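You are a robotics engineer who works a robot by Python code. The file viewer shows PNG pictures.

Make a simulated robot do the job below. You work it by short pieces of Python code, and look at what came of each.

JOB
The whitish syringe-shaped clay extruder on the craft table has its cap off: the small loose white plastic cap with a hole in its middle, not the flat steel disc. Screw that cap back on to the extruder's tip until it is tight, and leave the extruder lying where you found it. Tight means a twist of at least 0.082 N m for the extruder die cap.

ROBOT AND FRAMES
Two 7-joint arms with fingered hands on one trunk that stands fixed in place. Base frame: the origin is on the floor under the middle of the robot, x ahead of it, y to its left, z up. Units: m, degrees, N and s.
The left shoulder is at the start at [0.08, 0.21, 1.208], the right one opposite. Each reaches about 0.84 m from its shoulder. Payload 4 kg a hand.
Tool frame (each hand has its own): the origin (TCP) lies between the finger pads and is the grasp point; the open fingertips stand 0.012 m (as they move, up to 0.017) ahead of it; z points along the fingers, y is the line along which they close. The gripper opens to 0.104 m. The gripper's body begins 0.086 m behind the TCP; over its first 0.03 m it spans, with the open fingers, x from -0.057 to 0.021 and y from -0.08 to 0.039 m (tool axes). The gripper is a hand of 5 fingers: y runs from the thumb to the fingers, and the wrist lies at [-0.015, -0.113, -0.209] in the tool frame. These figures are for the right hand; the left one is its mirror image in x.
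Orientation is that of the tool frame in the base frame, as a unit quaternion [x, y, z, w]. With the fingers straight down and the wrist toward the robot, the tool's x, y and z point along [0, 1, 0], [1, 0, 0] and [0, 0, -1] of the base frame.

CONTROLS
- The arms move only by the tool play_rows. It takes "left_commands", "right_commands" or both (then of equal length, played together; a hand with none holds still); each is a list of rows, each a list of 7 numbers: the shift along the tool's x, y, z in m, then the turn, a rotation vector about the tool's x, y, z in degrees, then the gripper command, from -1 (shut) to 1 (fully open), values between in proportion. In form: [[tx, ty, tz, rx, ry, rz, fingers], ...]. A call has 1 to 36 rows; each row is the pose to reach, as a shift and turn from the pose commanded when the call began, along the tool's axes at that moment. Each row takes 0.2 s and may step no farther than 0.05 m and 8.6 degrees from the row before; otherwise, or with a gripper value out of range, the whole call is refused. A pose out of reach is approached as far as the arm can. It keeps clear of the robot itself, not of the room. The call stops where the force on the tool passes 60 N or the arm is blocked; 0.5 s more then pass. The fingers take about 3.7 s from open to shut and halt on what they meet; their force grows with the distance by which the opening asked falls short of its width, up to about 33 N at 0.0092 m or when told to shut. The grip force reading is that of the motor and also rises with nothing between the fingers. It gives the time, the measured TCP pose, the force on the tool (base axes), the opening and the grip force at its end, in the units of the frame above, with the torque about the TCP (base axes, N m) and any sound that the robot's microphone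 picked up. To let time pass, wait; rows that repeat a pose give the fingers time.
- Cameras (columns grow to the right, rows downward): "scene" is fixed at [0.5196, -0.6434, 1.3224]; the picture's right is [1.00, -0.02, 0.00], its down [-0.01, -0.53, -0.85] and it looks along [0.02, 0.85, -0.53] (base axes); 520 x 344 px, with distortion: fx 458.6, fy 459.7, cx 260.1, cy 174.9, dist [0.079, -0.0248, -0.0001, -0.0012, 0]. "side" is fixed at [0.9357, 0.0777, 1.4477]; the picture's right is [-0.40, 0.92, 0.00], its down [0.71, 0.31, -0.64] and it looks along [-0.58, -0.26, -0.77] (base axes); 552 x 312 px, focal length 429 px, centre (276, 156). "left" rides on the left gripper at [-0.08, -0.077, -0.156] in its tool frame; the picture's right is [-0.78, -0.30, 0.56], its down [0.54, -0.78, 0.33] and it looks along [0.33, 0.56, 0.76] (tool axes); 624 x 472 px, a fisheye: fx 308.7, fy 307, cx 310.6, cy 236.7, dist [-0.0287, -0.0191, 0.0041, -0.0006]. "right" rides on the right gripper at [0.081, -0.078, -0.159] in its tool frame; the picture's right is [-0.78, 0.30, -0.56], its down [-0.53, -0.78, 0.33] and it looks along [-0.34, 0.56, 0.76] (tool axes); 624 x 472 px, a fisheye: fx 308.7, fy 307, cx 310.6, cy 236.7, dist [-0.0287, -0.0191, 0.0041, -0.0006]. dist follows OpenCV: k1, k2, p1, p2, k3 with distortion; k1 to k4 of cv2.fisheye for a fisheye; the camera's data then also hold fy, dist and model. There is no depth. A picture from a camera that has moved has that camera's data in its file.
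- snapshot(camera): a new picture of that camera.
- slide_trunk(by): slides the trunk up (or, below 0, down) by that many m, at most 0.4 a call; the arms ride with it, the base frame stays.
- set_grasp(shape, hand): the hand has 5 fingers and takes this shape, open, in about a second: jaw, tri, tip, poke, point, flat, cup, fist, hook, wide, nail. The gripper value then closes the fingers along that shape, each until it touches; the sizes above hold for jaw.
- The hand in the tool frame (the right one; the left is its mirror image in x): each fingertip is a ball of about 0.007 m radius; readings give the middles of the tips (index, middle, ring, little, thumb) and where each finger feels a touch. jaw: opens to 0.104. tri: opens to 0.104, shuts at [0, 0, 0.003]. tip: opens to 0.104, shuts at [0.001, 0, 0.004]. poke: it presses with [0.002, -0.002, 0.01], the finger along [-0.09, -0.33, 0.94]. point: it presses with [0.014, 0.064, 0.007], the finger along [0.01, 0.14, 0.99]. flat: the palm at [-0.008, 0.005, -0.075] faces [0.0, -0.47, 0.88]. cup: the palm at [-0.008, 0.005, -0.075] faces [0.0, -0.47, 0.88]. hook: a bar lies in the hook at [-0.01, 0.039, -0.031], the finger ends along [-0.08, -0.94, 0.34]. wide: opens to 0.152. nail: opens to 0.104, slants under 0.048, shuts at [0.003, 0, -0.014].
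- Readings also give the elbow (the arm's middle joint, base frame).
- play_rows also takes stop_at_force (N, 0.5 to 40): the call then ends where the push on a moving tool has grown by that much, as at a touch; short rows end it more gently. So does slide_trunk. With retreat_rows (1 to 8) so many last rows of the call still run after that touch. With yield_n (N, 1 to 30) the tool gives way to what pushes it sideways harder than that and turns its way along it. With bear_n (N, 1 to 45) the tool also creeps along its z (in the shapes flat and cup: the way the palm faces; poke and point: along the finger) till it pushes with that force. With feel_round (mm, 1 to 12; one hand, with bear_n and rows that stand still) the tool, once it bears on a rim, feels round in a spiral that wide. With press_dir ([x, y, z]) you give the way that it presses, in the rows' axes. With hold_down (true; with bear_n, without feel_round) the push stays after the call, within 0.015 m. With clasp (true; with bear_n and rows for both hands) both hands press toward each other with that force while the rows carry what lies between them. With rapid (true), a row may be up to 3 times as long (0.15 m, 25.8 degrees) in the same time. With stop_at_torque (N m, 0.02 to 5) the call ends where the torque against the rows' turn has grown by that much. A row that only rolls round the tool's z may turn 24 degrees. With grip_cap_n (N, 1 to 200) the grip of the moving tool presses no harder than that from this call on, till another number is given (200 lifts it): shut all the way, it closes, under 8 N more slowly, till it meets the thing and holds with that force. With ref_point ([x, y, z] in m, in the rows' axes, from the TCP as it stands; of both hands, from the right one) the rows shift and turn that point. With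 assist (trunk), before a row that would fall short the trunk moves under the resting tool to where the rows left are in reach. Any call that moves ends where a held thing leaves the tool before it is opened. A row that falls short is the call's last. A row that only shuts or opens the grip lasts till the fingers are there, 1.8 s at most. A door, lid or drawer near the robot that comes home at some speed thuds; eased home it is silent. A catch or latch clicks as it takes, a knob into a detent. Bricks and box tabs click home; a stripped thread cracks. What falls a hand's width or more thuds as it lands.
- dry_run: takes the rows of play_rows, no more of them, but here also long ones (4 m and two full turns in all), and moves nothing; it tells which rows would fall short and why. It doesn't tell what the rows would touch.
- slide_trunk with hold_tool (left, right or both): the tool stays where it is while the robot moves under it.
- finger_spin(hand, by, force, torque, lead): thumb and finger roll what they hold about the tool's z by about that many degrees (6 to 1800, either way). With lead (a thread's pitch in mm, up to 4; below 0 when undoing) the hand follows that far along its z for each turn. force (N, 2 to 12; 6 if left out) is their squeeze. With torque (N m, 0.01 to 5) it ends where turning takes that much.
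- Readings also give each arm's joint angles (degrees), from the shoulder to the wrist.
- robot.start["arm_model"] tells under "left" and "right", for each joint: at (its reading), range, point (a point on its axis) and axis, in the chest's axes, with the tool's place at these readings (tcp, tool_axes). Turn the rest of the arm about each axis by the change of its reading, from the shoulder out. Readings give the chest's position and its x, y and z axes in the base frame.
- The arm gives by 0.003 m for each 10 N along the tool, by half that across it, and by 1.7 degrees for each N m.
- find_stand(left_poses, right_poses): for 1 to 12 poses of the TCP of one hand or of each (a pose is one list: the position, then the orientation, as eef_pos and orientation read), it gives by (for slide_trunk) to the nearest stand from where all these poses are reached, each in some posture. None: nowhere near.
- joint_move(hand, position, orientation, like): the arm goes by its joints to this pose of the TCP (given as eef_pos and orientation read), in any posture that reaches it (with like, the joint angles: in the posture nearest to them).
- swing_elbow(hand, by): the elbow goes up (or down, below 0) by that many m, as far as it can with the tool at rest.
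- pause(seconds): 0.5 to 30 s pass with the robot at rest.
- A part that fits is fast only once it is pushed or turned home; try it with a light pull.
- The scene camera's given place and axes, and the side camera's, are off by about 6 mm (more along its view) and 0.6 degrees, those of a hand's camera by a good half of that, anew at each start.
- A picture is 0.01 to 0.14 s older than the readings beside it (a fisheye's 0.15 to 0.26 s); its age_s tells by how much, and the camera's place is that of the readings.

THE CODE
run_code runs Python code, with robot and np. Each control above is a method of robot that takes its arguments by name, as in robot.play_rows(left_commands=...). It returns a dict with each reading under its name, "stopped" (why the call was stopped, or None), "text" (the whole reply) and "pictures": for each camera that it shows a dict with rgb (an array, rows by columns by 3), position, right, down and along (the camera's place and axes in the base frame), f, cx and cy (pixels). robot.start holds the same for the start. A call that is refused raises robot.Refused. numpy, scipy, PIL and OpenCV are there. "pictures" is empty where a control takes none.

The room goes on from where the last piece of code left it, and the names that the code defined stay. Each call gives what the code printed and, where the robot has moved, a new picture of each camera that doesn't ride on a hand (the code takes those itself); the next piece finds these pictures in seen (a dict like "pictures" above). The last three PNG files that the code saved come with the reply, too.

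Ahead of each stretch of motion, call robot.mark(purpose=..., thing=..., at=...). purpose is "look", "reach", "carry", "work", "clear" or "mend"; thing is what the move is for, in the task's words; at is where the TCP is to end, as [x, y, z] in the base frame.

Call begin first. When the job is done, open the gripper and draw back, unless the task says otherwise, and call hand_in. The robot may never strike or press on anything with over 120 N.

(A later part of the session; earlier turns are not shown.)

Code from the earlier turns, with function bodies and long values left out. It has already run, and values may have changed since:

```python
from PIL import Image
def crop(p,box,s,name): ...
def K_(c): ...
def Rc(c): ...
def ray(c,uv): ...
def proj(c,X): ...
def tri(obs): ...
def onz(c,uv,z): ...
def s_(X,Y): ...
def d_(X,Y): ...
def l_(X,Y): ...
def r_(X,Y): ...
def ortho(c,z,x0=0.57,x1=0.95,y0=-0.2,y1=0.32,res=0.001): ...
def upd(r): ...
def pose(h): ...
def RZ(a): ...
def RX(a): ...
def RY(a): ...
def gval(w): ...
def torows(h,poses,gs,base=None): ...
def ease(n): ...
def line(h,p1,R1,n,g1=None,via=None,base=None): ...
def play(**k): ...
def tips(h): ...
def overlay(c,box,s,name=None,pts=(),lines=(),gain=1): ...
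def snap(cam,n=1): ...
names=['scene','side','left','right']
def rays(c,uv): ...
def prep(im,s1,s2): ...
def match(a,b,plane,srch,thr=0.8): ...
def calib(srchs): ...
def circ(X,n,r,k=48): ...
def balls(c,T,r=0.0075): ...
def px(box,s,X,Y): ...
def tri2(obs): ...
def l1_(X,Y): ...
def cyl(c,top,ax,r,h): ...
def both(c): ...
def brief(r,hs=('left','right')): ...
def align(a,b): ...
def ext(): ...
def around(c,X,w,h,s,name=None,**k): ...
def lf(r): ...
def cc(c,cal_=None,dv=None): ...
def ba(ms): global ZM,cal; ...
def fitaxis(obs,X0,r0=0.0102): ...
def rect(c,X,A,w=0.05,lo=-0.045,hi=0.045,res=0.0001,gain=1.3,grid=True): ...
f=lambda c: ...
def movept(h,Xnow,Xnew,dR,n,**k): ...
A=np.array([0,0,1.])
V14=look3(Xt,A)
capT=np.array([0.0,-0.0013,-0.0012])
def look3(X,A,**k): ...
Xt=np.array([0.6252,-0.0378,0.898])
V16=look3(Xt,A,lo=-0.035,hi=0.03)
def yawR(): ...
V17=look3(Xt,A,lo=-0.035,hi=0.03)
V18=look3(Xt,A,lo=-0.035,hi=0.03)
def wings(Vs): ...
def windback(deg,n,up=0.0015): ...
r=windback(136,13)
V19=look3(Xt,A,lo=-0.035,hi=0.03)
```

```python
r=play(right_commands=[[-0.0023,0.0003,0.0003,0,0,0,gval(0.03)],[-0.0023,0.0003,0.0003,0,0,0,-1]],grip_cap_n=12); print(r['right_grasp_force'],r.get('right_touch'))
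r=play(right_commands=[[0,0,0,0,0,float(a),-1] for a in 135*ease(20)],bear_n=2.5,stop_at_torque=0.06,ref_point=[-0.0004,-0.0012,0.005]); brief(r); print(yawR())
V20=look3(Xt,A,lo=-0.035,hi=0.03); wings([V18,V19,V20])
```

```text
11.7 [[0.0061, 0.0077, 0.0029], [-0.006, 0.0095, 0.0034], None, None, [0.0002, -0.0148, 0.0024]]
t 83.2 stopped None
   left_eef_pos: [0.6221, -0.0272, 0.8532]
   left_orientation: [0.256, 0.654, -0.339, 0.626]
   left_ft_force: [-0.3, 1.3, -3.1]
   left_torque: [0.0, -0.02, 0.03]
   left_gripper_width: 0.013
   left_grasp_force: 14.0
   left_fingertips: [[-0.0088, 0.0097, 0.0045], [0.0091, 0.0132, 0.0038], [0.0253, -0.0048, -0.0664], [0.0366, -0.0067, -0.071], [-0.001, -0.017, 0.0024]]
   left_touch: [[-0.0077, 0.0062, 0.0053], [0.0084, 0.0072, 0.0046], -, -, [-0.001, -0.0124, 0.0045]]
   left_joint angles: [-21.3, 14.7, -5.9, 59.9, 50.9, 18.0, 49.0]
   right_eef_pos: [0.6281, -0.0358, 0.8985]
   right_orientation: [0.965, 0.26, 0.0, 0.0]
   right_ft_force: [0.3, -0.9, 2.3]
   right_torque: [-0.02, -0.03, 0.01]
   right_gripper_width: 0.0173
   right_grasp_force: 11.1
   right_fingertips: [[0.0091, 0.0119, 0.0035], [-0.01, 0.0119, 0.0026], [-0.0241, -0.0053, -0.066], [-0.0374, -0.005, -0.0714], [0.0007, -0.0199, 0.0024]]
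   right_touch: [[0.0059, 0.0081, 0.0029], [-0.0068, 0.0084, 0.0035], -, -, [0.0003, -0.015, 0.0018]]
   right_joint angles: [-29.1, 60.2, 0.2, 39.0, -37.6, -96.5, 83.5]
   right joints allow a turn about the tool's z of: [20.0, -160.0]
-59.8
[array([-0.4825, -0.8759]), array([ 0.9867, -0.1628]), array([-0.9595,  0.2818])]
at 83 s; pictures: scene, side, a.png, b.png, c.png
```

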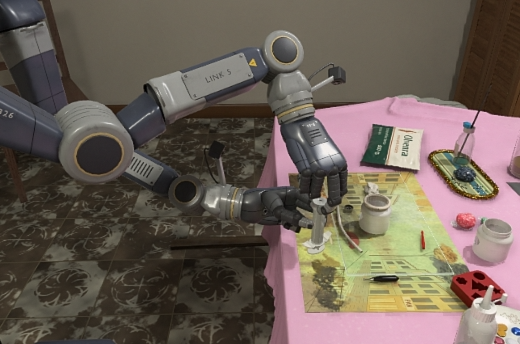

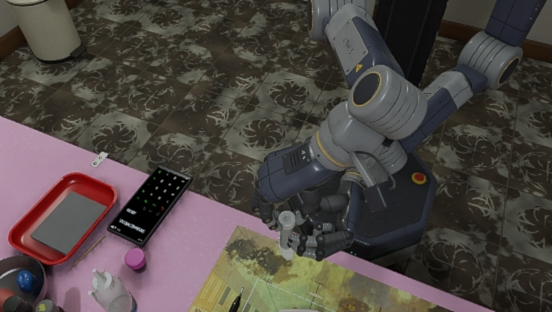

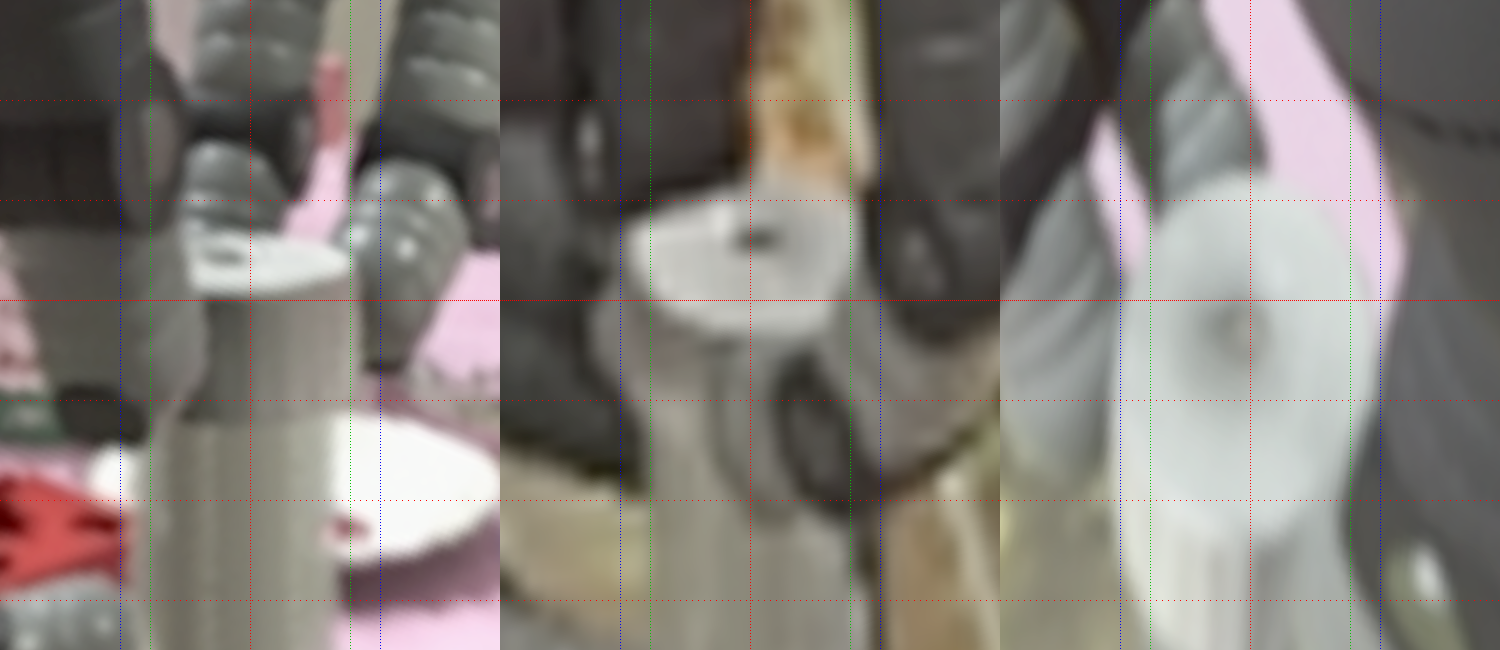

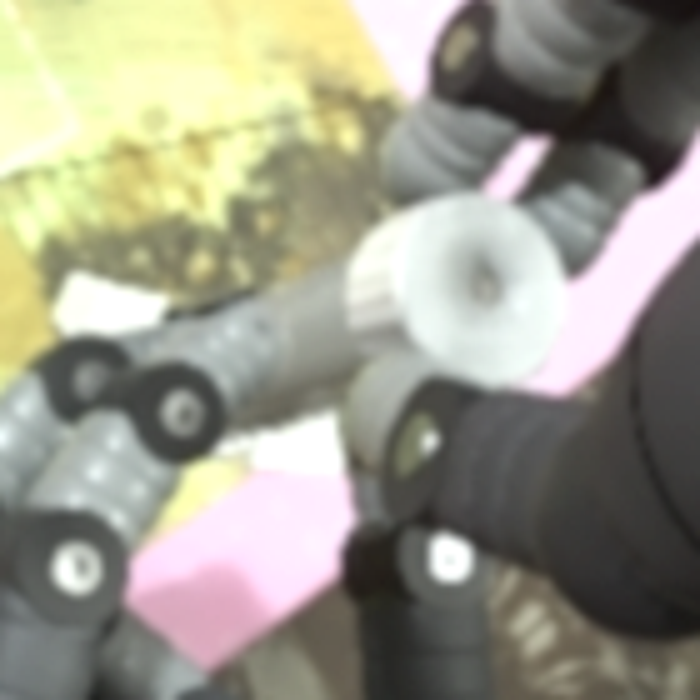

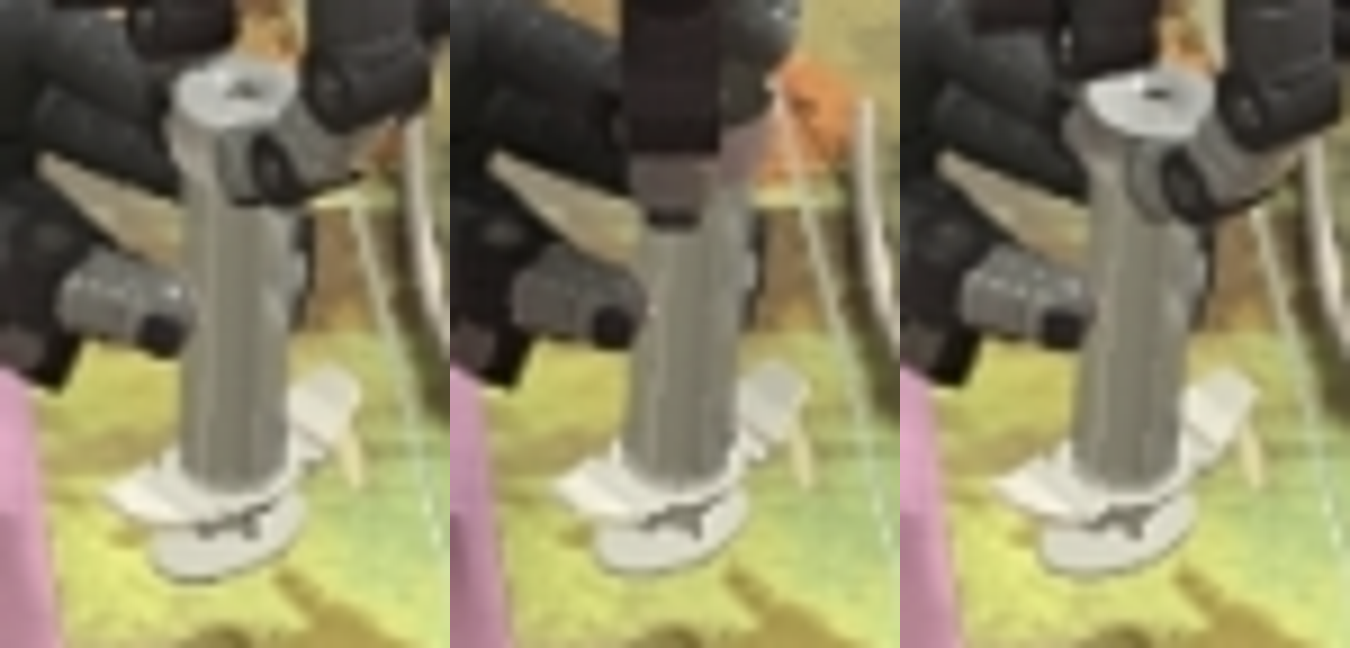

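```python
r=windback(135,13,up=0.003); brief(r,['right']); print(yawR())
V21=look3(Xt,A,lo=-0.035,hi=0.03)
Image.fromarray(np.hstack([overlay(v['left'],(330,230,410,320),7) for v in (V14,V19,V21)])).save('c.png')
```

```text
t 87.5 stopped None
   right_eef_pos: [0.6268, -0.036, 0.9]
   right_orientation: [0.129, 0.992, 0.004, -0.001]
   right_ft_force: [0.7, 0.2, 0.2]
   right_torque: [0.01, 0.02, -0.02]
   right_gripper_width: 0.0357
   right_grasp_force: 0.0
   right_fingertips: [[0.0097, 0.0245, 0.0041], [-0.0089, 0.0243, 0.0031], [-0.0244, -0.0069, -0.055], [-0.0361, -0.0089, -0.062], [-0.0003, -0.0252, 0.0027]]
   right_joint angles: [-5.4, 57.7, -2.6, 44.2, 36.7, -86.5, -65.4]
   right joints allow a turn about the tool's z of: [150.0, -20.0]
75.2
[array([-0.4816, -0.8764]), array([ 0.9867, -0.1628]), array([ 0.4977, -0.8674])]
at 87 s; pictures: scene, side, a.png, b.png, c.png
```

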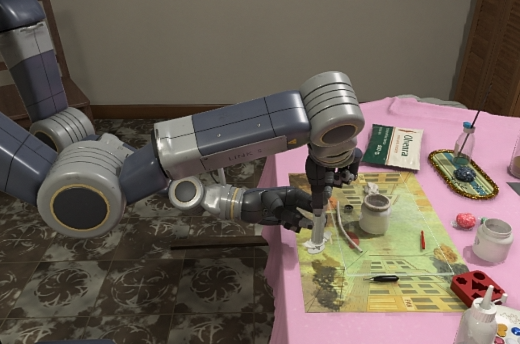

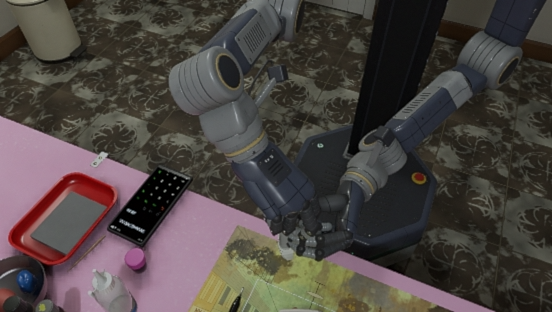

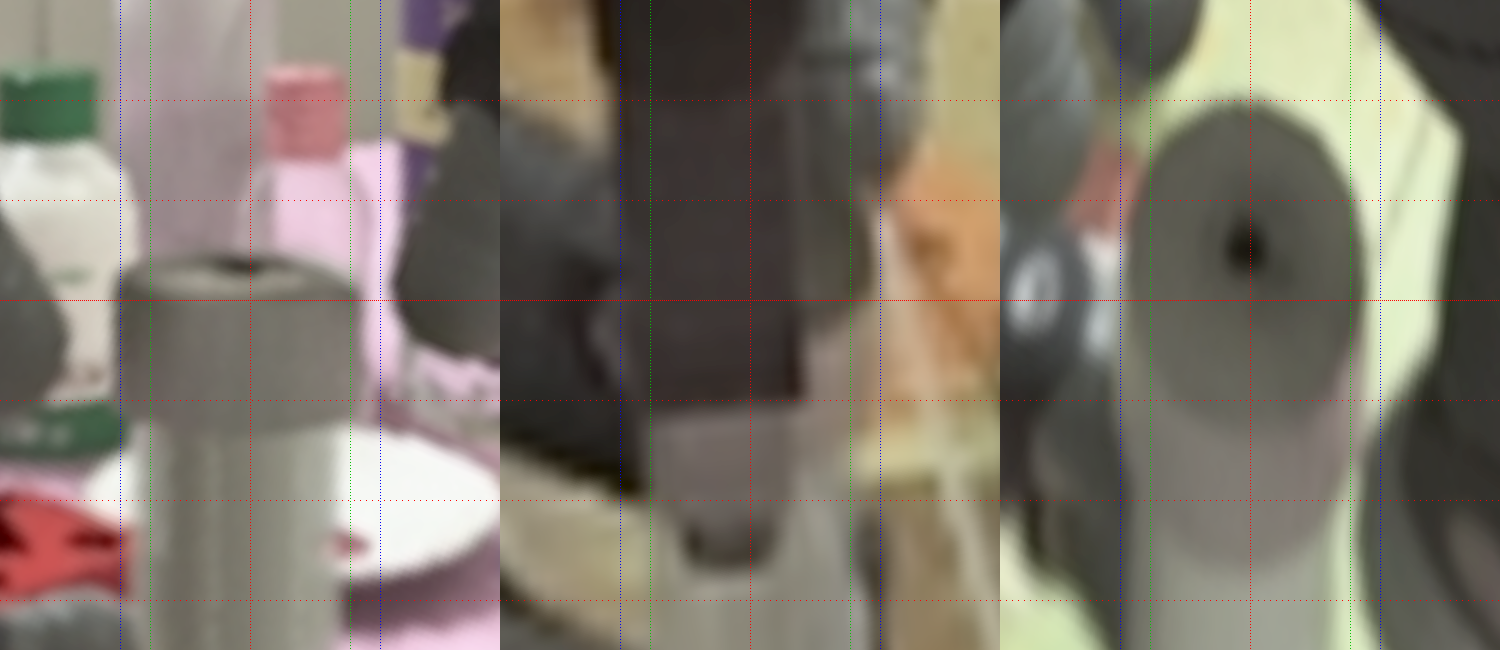

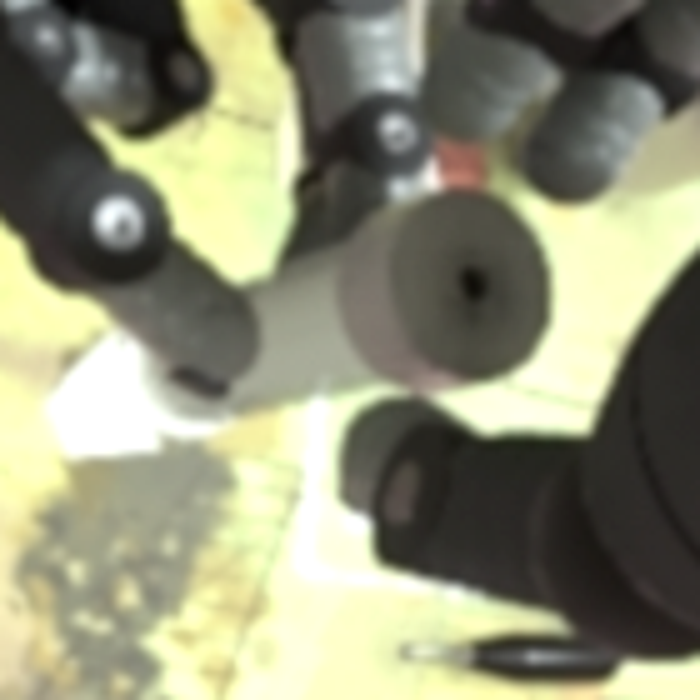

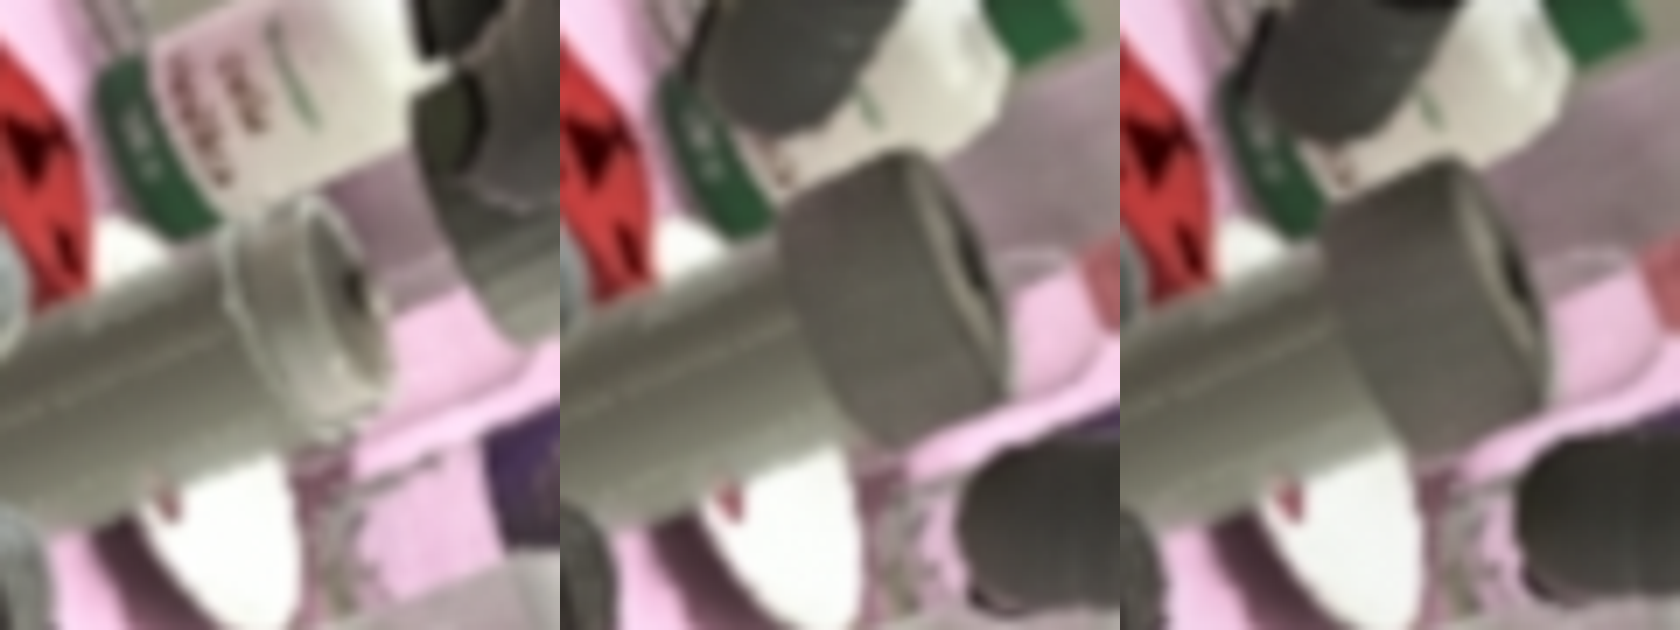

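```python
r=play(right_commands=[[0,0,0,0,0,0,-1]],grip_cap_n=13); print(r['right_grasp_force'],r.get('right_touch'))
r=play(right_commands=[[0,0,0,0,0,float(a),-1] for a in 135*ease(24)],bear_n=1.5,stop_at_torque=0.06,ref_point=[-0.0004,-0.0012,0.005]); brief(r); print(yawR())
V22=look3(Xt,A,lo=-0.035,hi=0.03); wings([V20,V21,V22])
```

```text
9.4 [[0.0063, 0.0092, 0.0038], [-0.0061, 0.0099, 0.0029], None, None, [-0.0003, -0.015, 0.0044]]
t 94.2 stopped stopped in row 21 (left hand): the held thing left the tool; the commanded pose is now the measured one
   left_eef_pos: [0.6201, -0.0239, 0.8542]
   left_orientation: [0.256, 0.654, -0.339, 0.626]
   left_ft_force: [-1.1, 1.0, -0.7]
   left_torque: [0.01, 0.04, 0.0]
   left_gripper_width: 0.0083
   left_grasp_force: 6.8
   left_fingertips: [[-0.0085, 0.005, 0.0023], [0.009, 0.0085, 0.003], [0.0247, -0.0063, -0.0605], [0.0364, -0.007, -0.0663], [-0.0003, -0.0086, 0.001]]
   left_touch: [-, -, -, -, [-0.0014, -0.0085, 0.0081]]
   left_joint angles: [-21.1, 14.4, -5.9, 60.3, 50.8, 17.7, 49.0]
   right_eef_pos: [0.6295, -0.0383, 0.8981]
   right_orientation: [0.914, 0.405, 0.001, 0.004]
   right_ft_force: [1.5, -1.2, 0.0]
   right_torque: [-0.03, -0.07, -0.02]
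   right_gripper_width: 0.0164
   right_grasp_force: 12.7
   right_fingertips: [[0.0092, 0.0131, 0.0035], [-0.0092, 0.0141, 0.0021], [-0.0252, -0.0044, -0.066], [-0.0371, -0.0063, -0.0708], [0.0006, -0.0194, 0.0024]]
   right_touch: [[0.0062, 0.0091, 0.0039], [-0.0054, 0.0101, 0.0038], -, -, [0.0007, -0.0143, 0.0026]]
   right_joint angles: [-26.8, 52.6, -2.0, 52.9, -33.3, -91.0, 65.5]
   right joints allow a turn about the tool's z of: [40.0, -140.0]
   stopped in row 21 (left hand): the held thing left the tool; the commanded pose is now the measured one
-42.2
[array([-0.4853, -0.8743]), array([ 0.9867, -0.1628]), array([-1.    , -0.0021])]
at 94 s; pictures: scene, side, a.png, b.png, c.png
```

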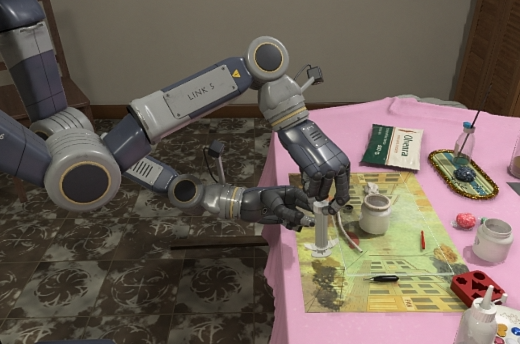

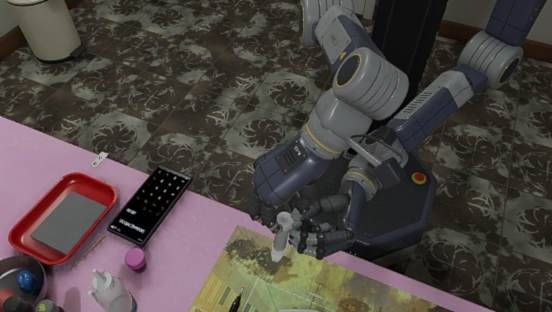

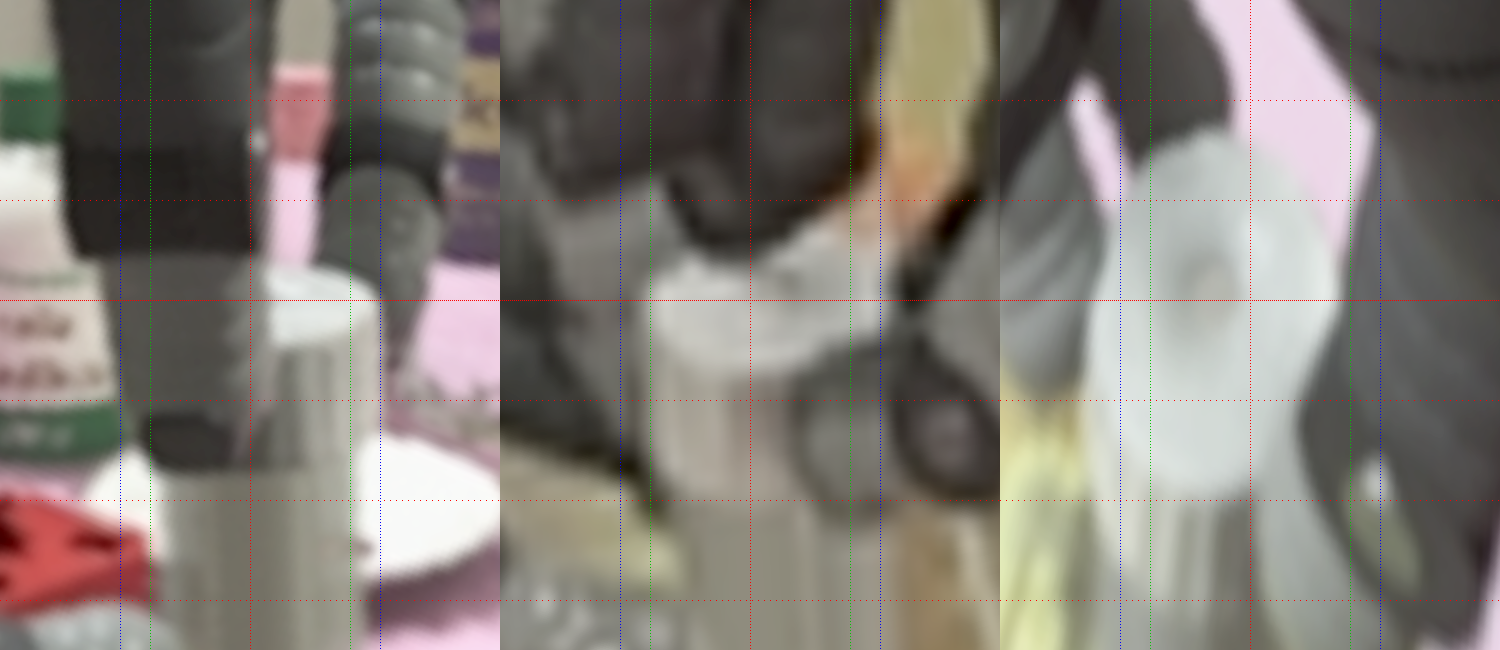

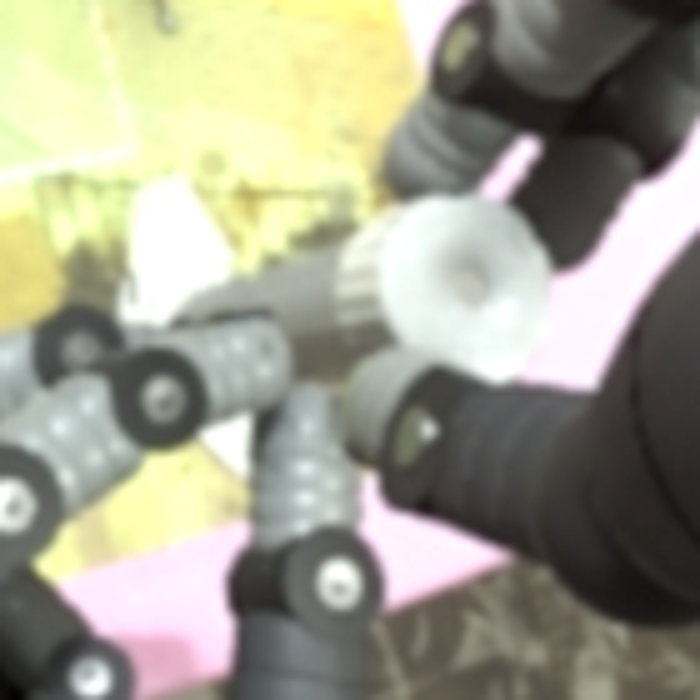

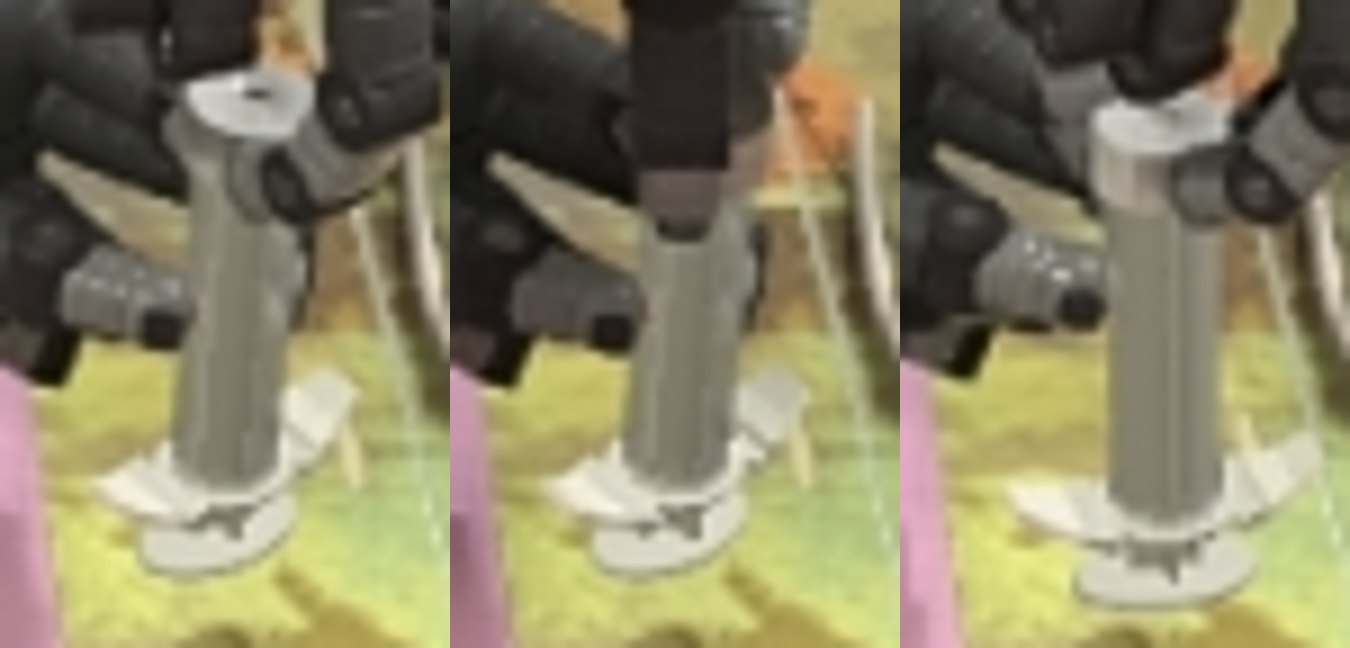

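```python
robot.mark(purpose='mend',thing='clay extruder (new hold on the barrel)',at=[0.634,-0.036,0.85])
g=gval(0.036); n=7
r=play(left_commands=[[0,0,0,0,0,0,g]]*(n+2),right_commands=[[0,0,0,0,0,0,-1]]*2+[[0,0,0,0,0,float(-a),-1] for a in 38*ease(n)]); brief(r); print(yawR())
Xt=pose('right')[0]+pose('right')[1].apply(capT)
def look_long(X,A):
    snap('right'); V={k:snap(k,4) for k in names}
    o=[rect(V[k],X,A,w=0.07,lo=-0.115,hi=0.02,res=0.00016) for k in('left','scene','right','side')]
    Image.fromarray(np.hstack([x[0] for x in o])).save('a.png'); print([x[1][:2] for x in o],o[0][0].shape)
    overlay(V['right'],(205,235,345,375),6,'b.png',gain=1.0)
    return V
V23=look_long(Xt,A); print(Xt)
```

```text
t 97.1 stopped None
   left_eef_pos: [0.6206, -0.0243, 0.8538]
   left_orientation: [0.256, 0.654, -0.339, 0.626]
   left_ft_force: [0.1, 0.4, 0.0]
   left_torque: [0.0, -0.03, -0.04]
   left_gripper_width: 0.0355
   left_grasp_force: 0.1
   left_fingertips: [[-0.0093, 0.0255, 0.0042], [0.0082, 0.0247, 0.0038], [0.0253, -0.0072, -0.056], [0.0371, -0.0071, -0.0618], [0.0006, -0.0262, 0.0036]]
   left_joint angles: [-21.2, 14.5, -5.8, 60.2, 50.9, 17.8, 48.9]
   right_eef_pos: [0.6297, -0.0381, 0.8984]
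   right_orientation: [0.731, 0.682, -0.001, 0.0]
   right_ft_force: [0.6, 0.4, 0.7]
   right_torque: [0.01, -0.01, 0.03]
   right_gripper_width: 0.016
   right_grasp_force: 13.0
   right_fingertips: [[0.0077, 0.013, 0.0037], [-0.0092, 0.0134, 0.004], [-0.0252, -0.0044, -0.066], [-0.0371, -0.0063, -0.0708], [0.0001, -0.0191, 0.0028]]
   right_touch: [[0.0049, 0.009, 0.0038], [-0.0068, 0.0098, 0.0044], -, -, [-0.0008, -0.0132, 0.0035]]
   right_joint angles: [-19.2, 43.7, -2.9, 68.7, -13.8, -78.6, 24.6]
   left joints allow a turn about the tool's z of: [60.0, 0.0]
   right joints allow a turn about the tool's z of: [80.0, -100.0]
-4.0
[array([-0.4785, -0.8781]), array([ 0.9858, -0.1679]), array([-0.768 , -0.6405]), array([-0.3648,  0.9311])] (844, 438, 3)
[ 0.6284 -0.038   0.8996]
at 97 s; pictures: scene, side, a.png, b.png
```

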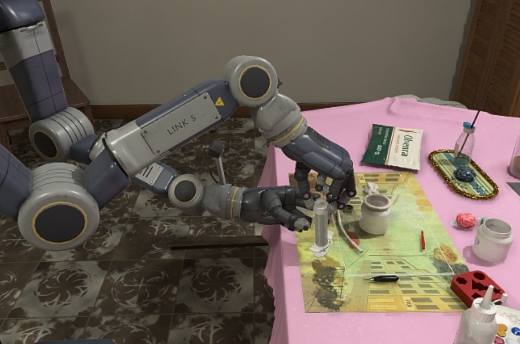

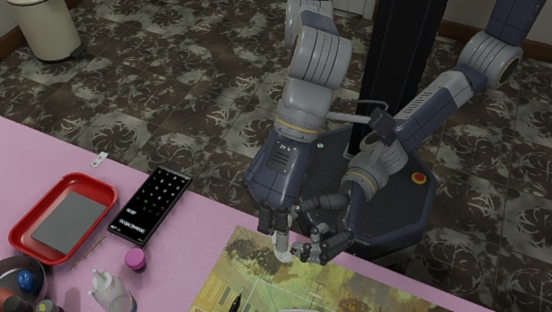

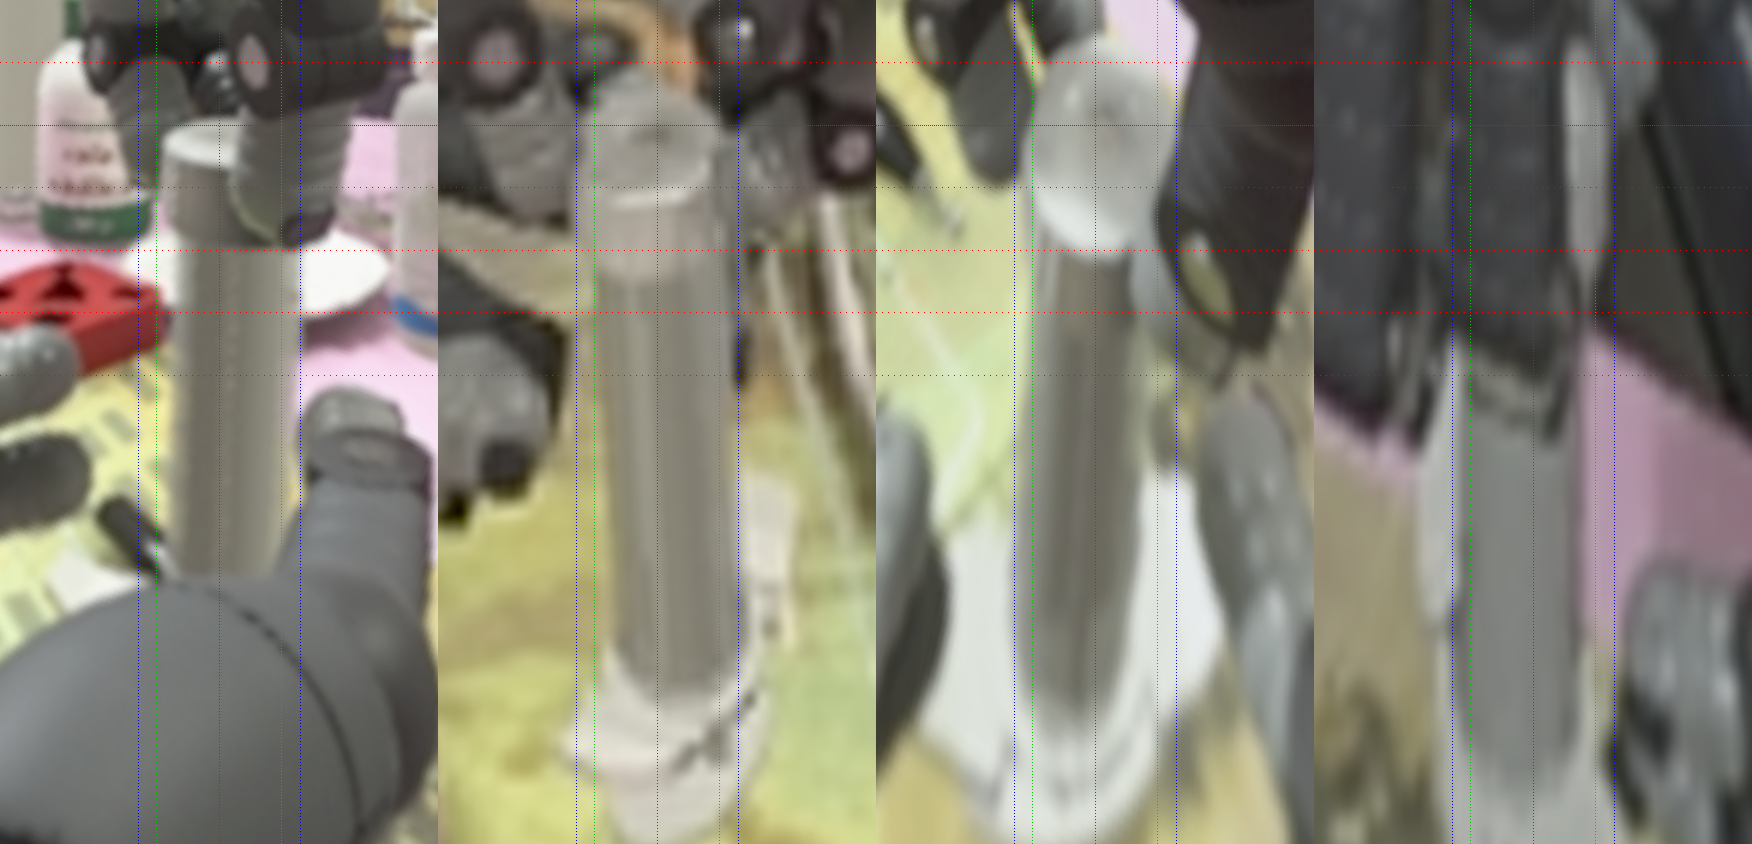

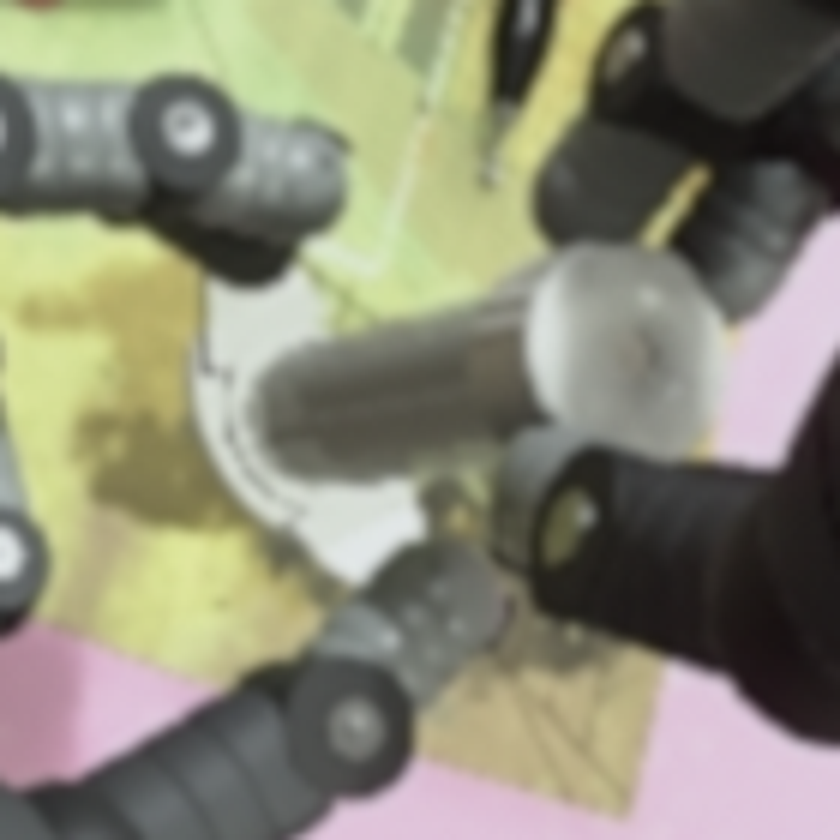

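```python
A=np.array([-0.052,-0.018,1]);A/=np.linalg.norm(A); Xt=np.array([0.6278,-0.0405,0.898])
p0,Q0=pose('left'); a_t=np.array([-1,-0.05,0]);a_t/=np.linalg.norm(a_t)
QL=align(Q0.apply(a_t),A)*Q0; pL=Xt-A*0.046-QL.apply([0,-0.003,0.0025]); print(pL,(QL*Q0.inv()).as_rotvec(degrees=True))
r=play(left_commands=line('left',pL,QL,6),stop_at_force=3); brief(r,['left'])
V24=look_long(Xt,A)
V=V24; TL=tips('left')[[0,1,4]]
c=cc(V['right']); overlay(c,(215,245,325,355),8,'b.png',[TL],lines=balls(c,TL,0.007)+[circ(Xt-A*0.046,A,0.0102),circ(Xt-A*0.082,A,0.0102),circ(Xt,A,0.0125)])
c=cc(V['side']); a=overlay(c,(262,210,322,270),12,None,[TL],gain=1.5,lines=balls(c,TL,0.007)+[circ(Xt-A*0.046,A,0.0102),circ(Xt-A*0.082,A,0.0102)])
c=cc(V['scene']); b=overlay(c,(290,195,350,255),12,None,[TL],gain=1.2,lines=balls(c,TL,0.007)+[circ(Xt-A*0.046,A,0.0102),circ(Xt-A*0.082,A,0.0102)])
Image.fromarray(np.hstack([a,b])).save('c.png')
```

```text
[ 0.6309 -0.0358  0.852 ] [ 4.3304 -5.6816  0.1229]
t 98.7 stopped None
   left_eef_pos: [0.6315, -0.0375, 0.8525]
   left_orientation: [0.295, 0.633, -0.302, 0.648]
   left_ft_force: [-0.9, 0.4, -0.1]
   left_torque: [0.01, 0.02, -0.04]
   left_gripper_width: 0.0355
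   left_grasp_force: 0.0
   left_fingertips: [[-0.0093, 0.0255, 0.0042], [0.0082, 0.0247, 0.0038], [0.0253, -0.0072, -0.056], [0.0371, -0.0071, -0.0618], [0.0006, -0.0262, 0.0036]]
   left_joint angles: [-18.9, 18.8, -11.7, 51.6, 41.9, 26.1, 55.5]
   left joints allow a turn about the tool's z of: [50.0, -10.0]
[array([-0.4271, -0.9034]), array([ 0.9898, -0.1336]), array([-0.8228, -0.5658]), array([-0.367 ,  0.9302])] (844, 438, 3)
at 99 s; pictures: scene, side, a.png, b.png, c.png
```

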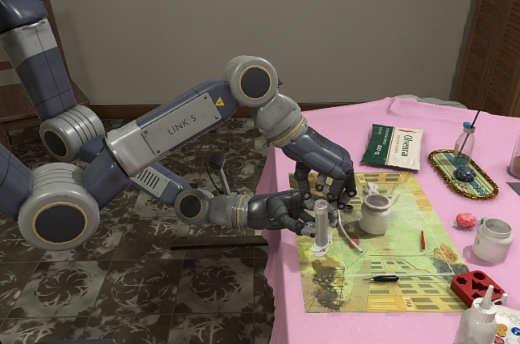

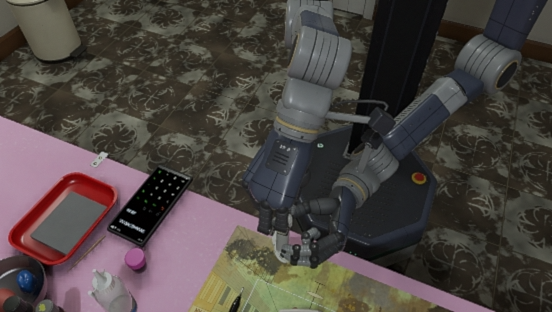

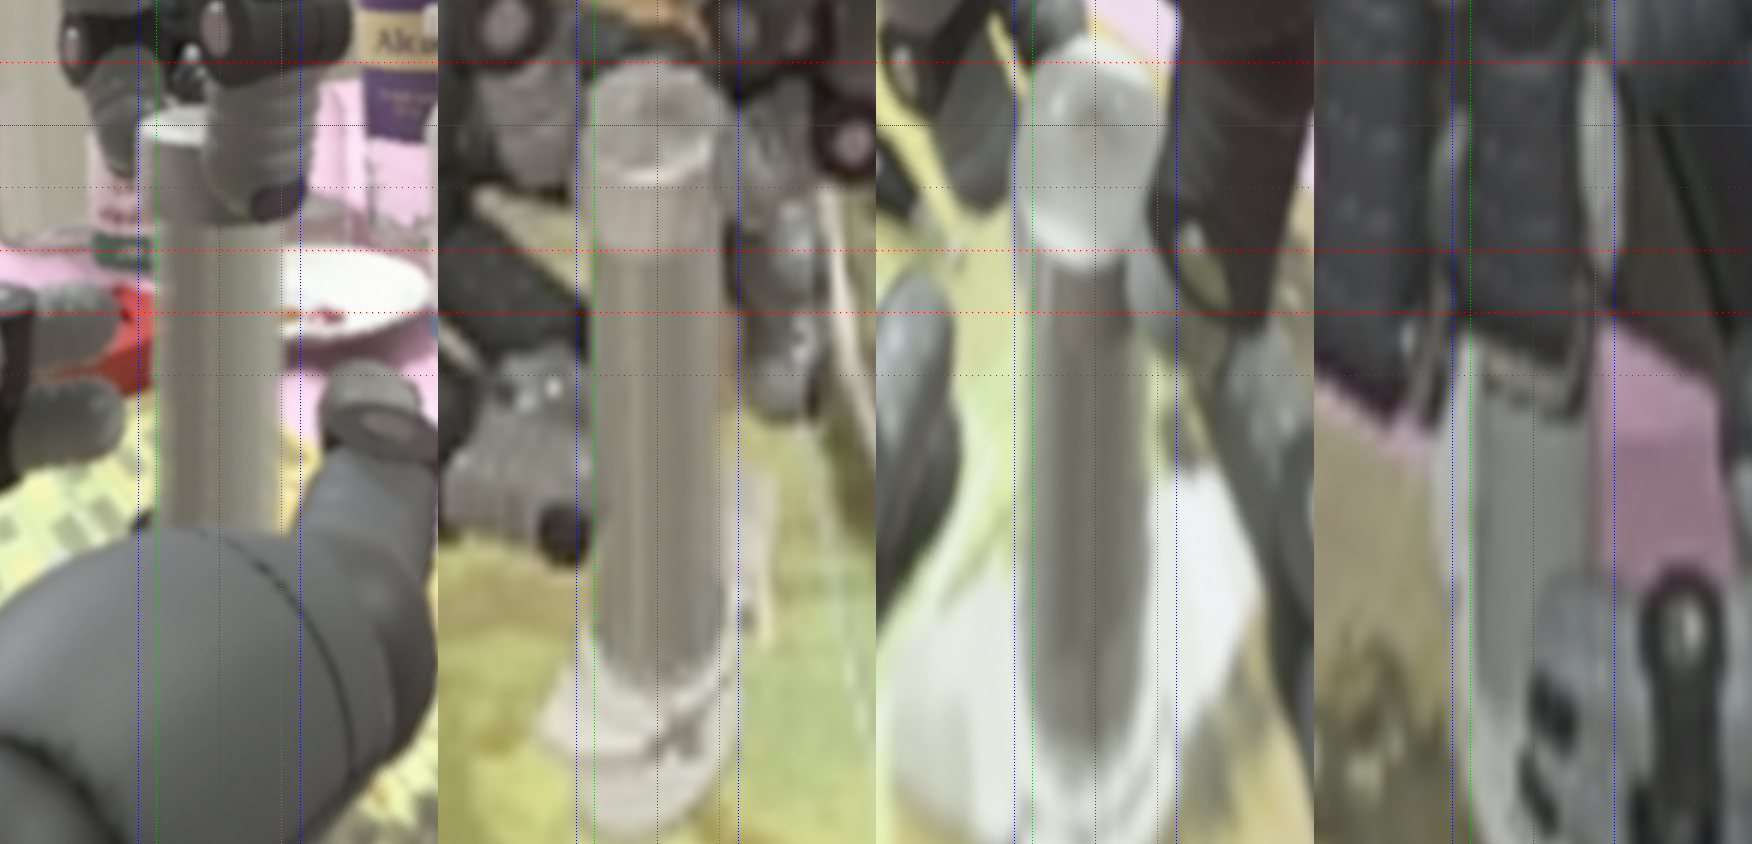

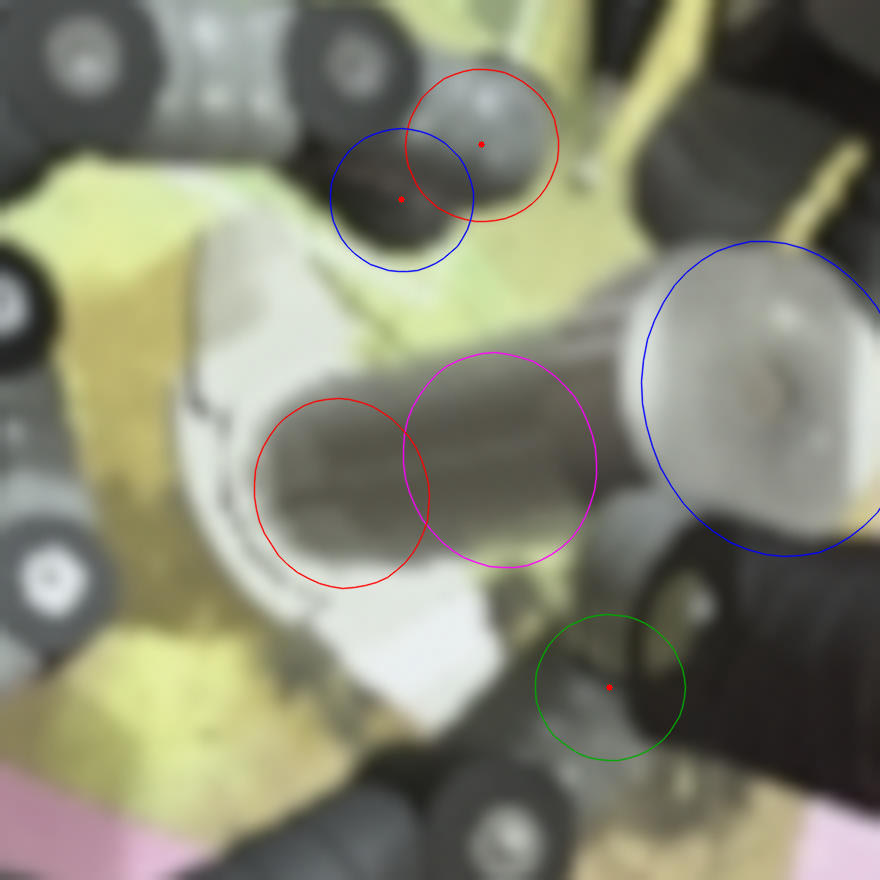

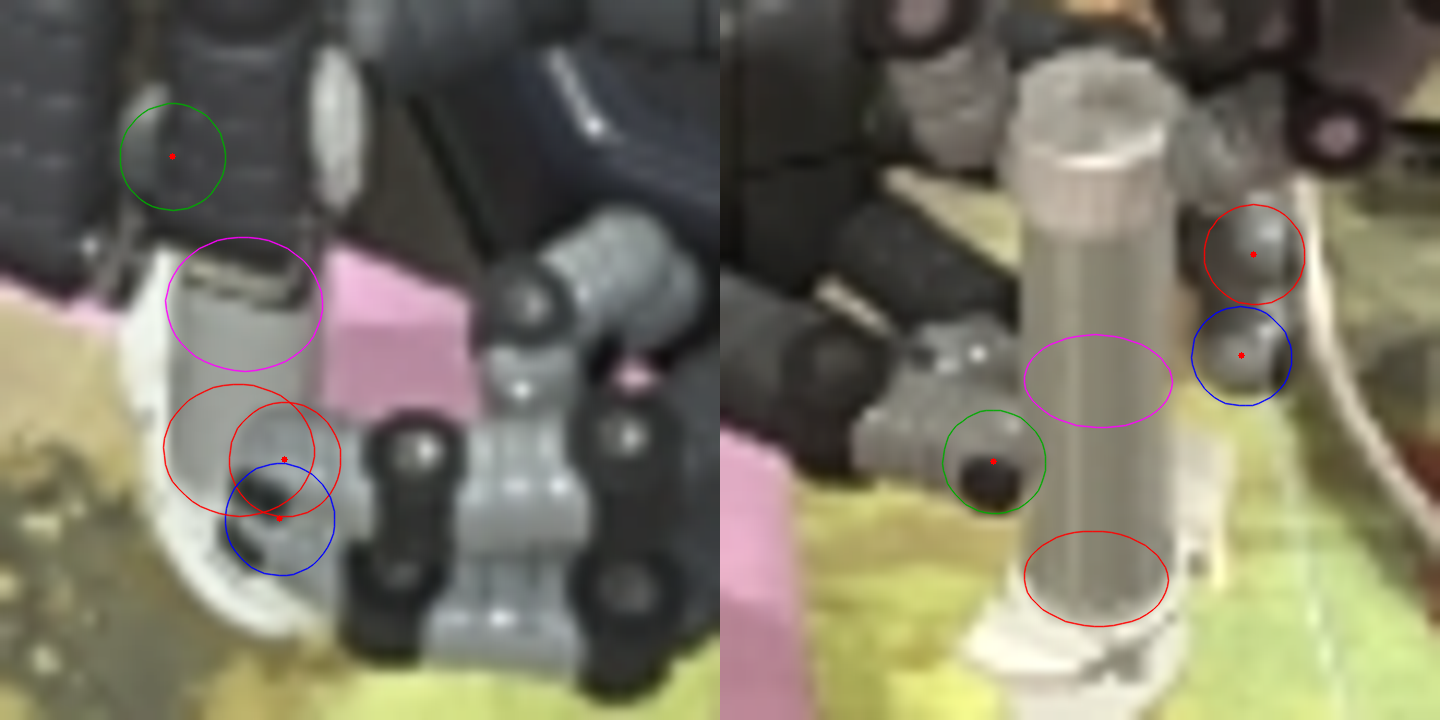

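```python
r=play(left_commands=[[0,0,0,0,0,0,-1]]*4,grip_cap_n=18); brief(r)
def chk(Vs):
    Image.fromarray(np.hstack([overlay(v['right'],(215,245,325,355),6) for v in Vs])).save('b.png')
    Image.fromarray(np.hstack([np.vstack([overlay(v['scene'],(292,190,347,262),8,gain=1.1),overlay(v['side'],(264,212,319,272),8,gain=1.5)]) for v in Vs])).save('c.png')
V25=look_long(Xt,A); chk([V24,V25])
```

```text
t 100.8 stopped None
   left_eef_pos: [0.6315, -0.0374, 0.8524]
   left_orientation: [0.295, 0.634, -0.3, 0.649]
   left_ft_force: [0.7, -1.3, -0.7]
   left_mean force: [-0.09, -0.26, 0.07]
   left_torque: [0.02, -0.03, 0.02]
   left_gripper_width: 0.0136
   left_grasp_force: 17.5
   left_fingertips: [[-0.0093, 0.0119, 0.005], [0.01, 0.0131, 0.0034], [0.0249, -0.0066, -0.0627], [0.0366, -0.007, -0.0689], [0.0002, -0.0163, 0.0026]]
   left_touch: [[-0.0078, 0.0073, 0.003], [0.0106, 0.0094, 0.0024], -, -, [0.0004, -0.0118, -0.0006]]
   left_joint angles: [-19.0, 18.8, -11.5, 51.7, 42.0, 26.1, 55.3]
   right_eef_pos: [0.6296, -0.0379, 0.8985]
   right_orientation: [0.733, 0.68, -0.001, 0.001]
   right_ft_force: [0.2, 0.5, 0.6]
   right_mean force: [-0.03, 0.39, 0.11]
   right_torque: [-0.01, 0.0, 0.01]
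   right_gripper_width: 0.0158
   right_grasp_force: 13.5
   right_fingertips: [[0.0088, 0.013, 0.0037], [-0.0092, 0.0134, 0.004], [-0.0252, -0.0044, -0.066], [-0.0371, -0.0063, -0.0708], [0.0007, -0.0188, 0.0025]]
   right_touch: [[0.006, 0.0088, 0.0041], [-0.006, 0.0097, 0.0037], -, -, [0.0011, -0.014, 0.0039]]
   right_joint angles: [-19.3, 43.8, -2.8, 68.7, -13.9, -78.7, 24.8]
   left joints allow a turn about the tool's z of: [50.0, -10.0]
[array([-0.4267, -0.9036]), array([ 0.9898, -0.1336]), array([-0.8217, -0.5675]), array([-0.367 ,  0.9302])] (844, 438, 3)
at 101 s; pictures: scene, side, a.png, b.png, c.png
```

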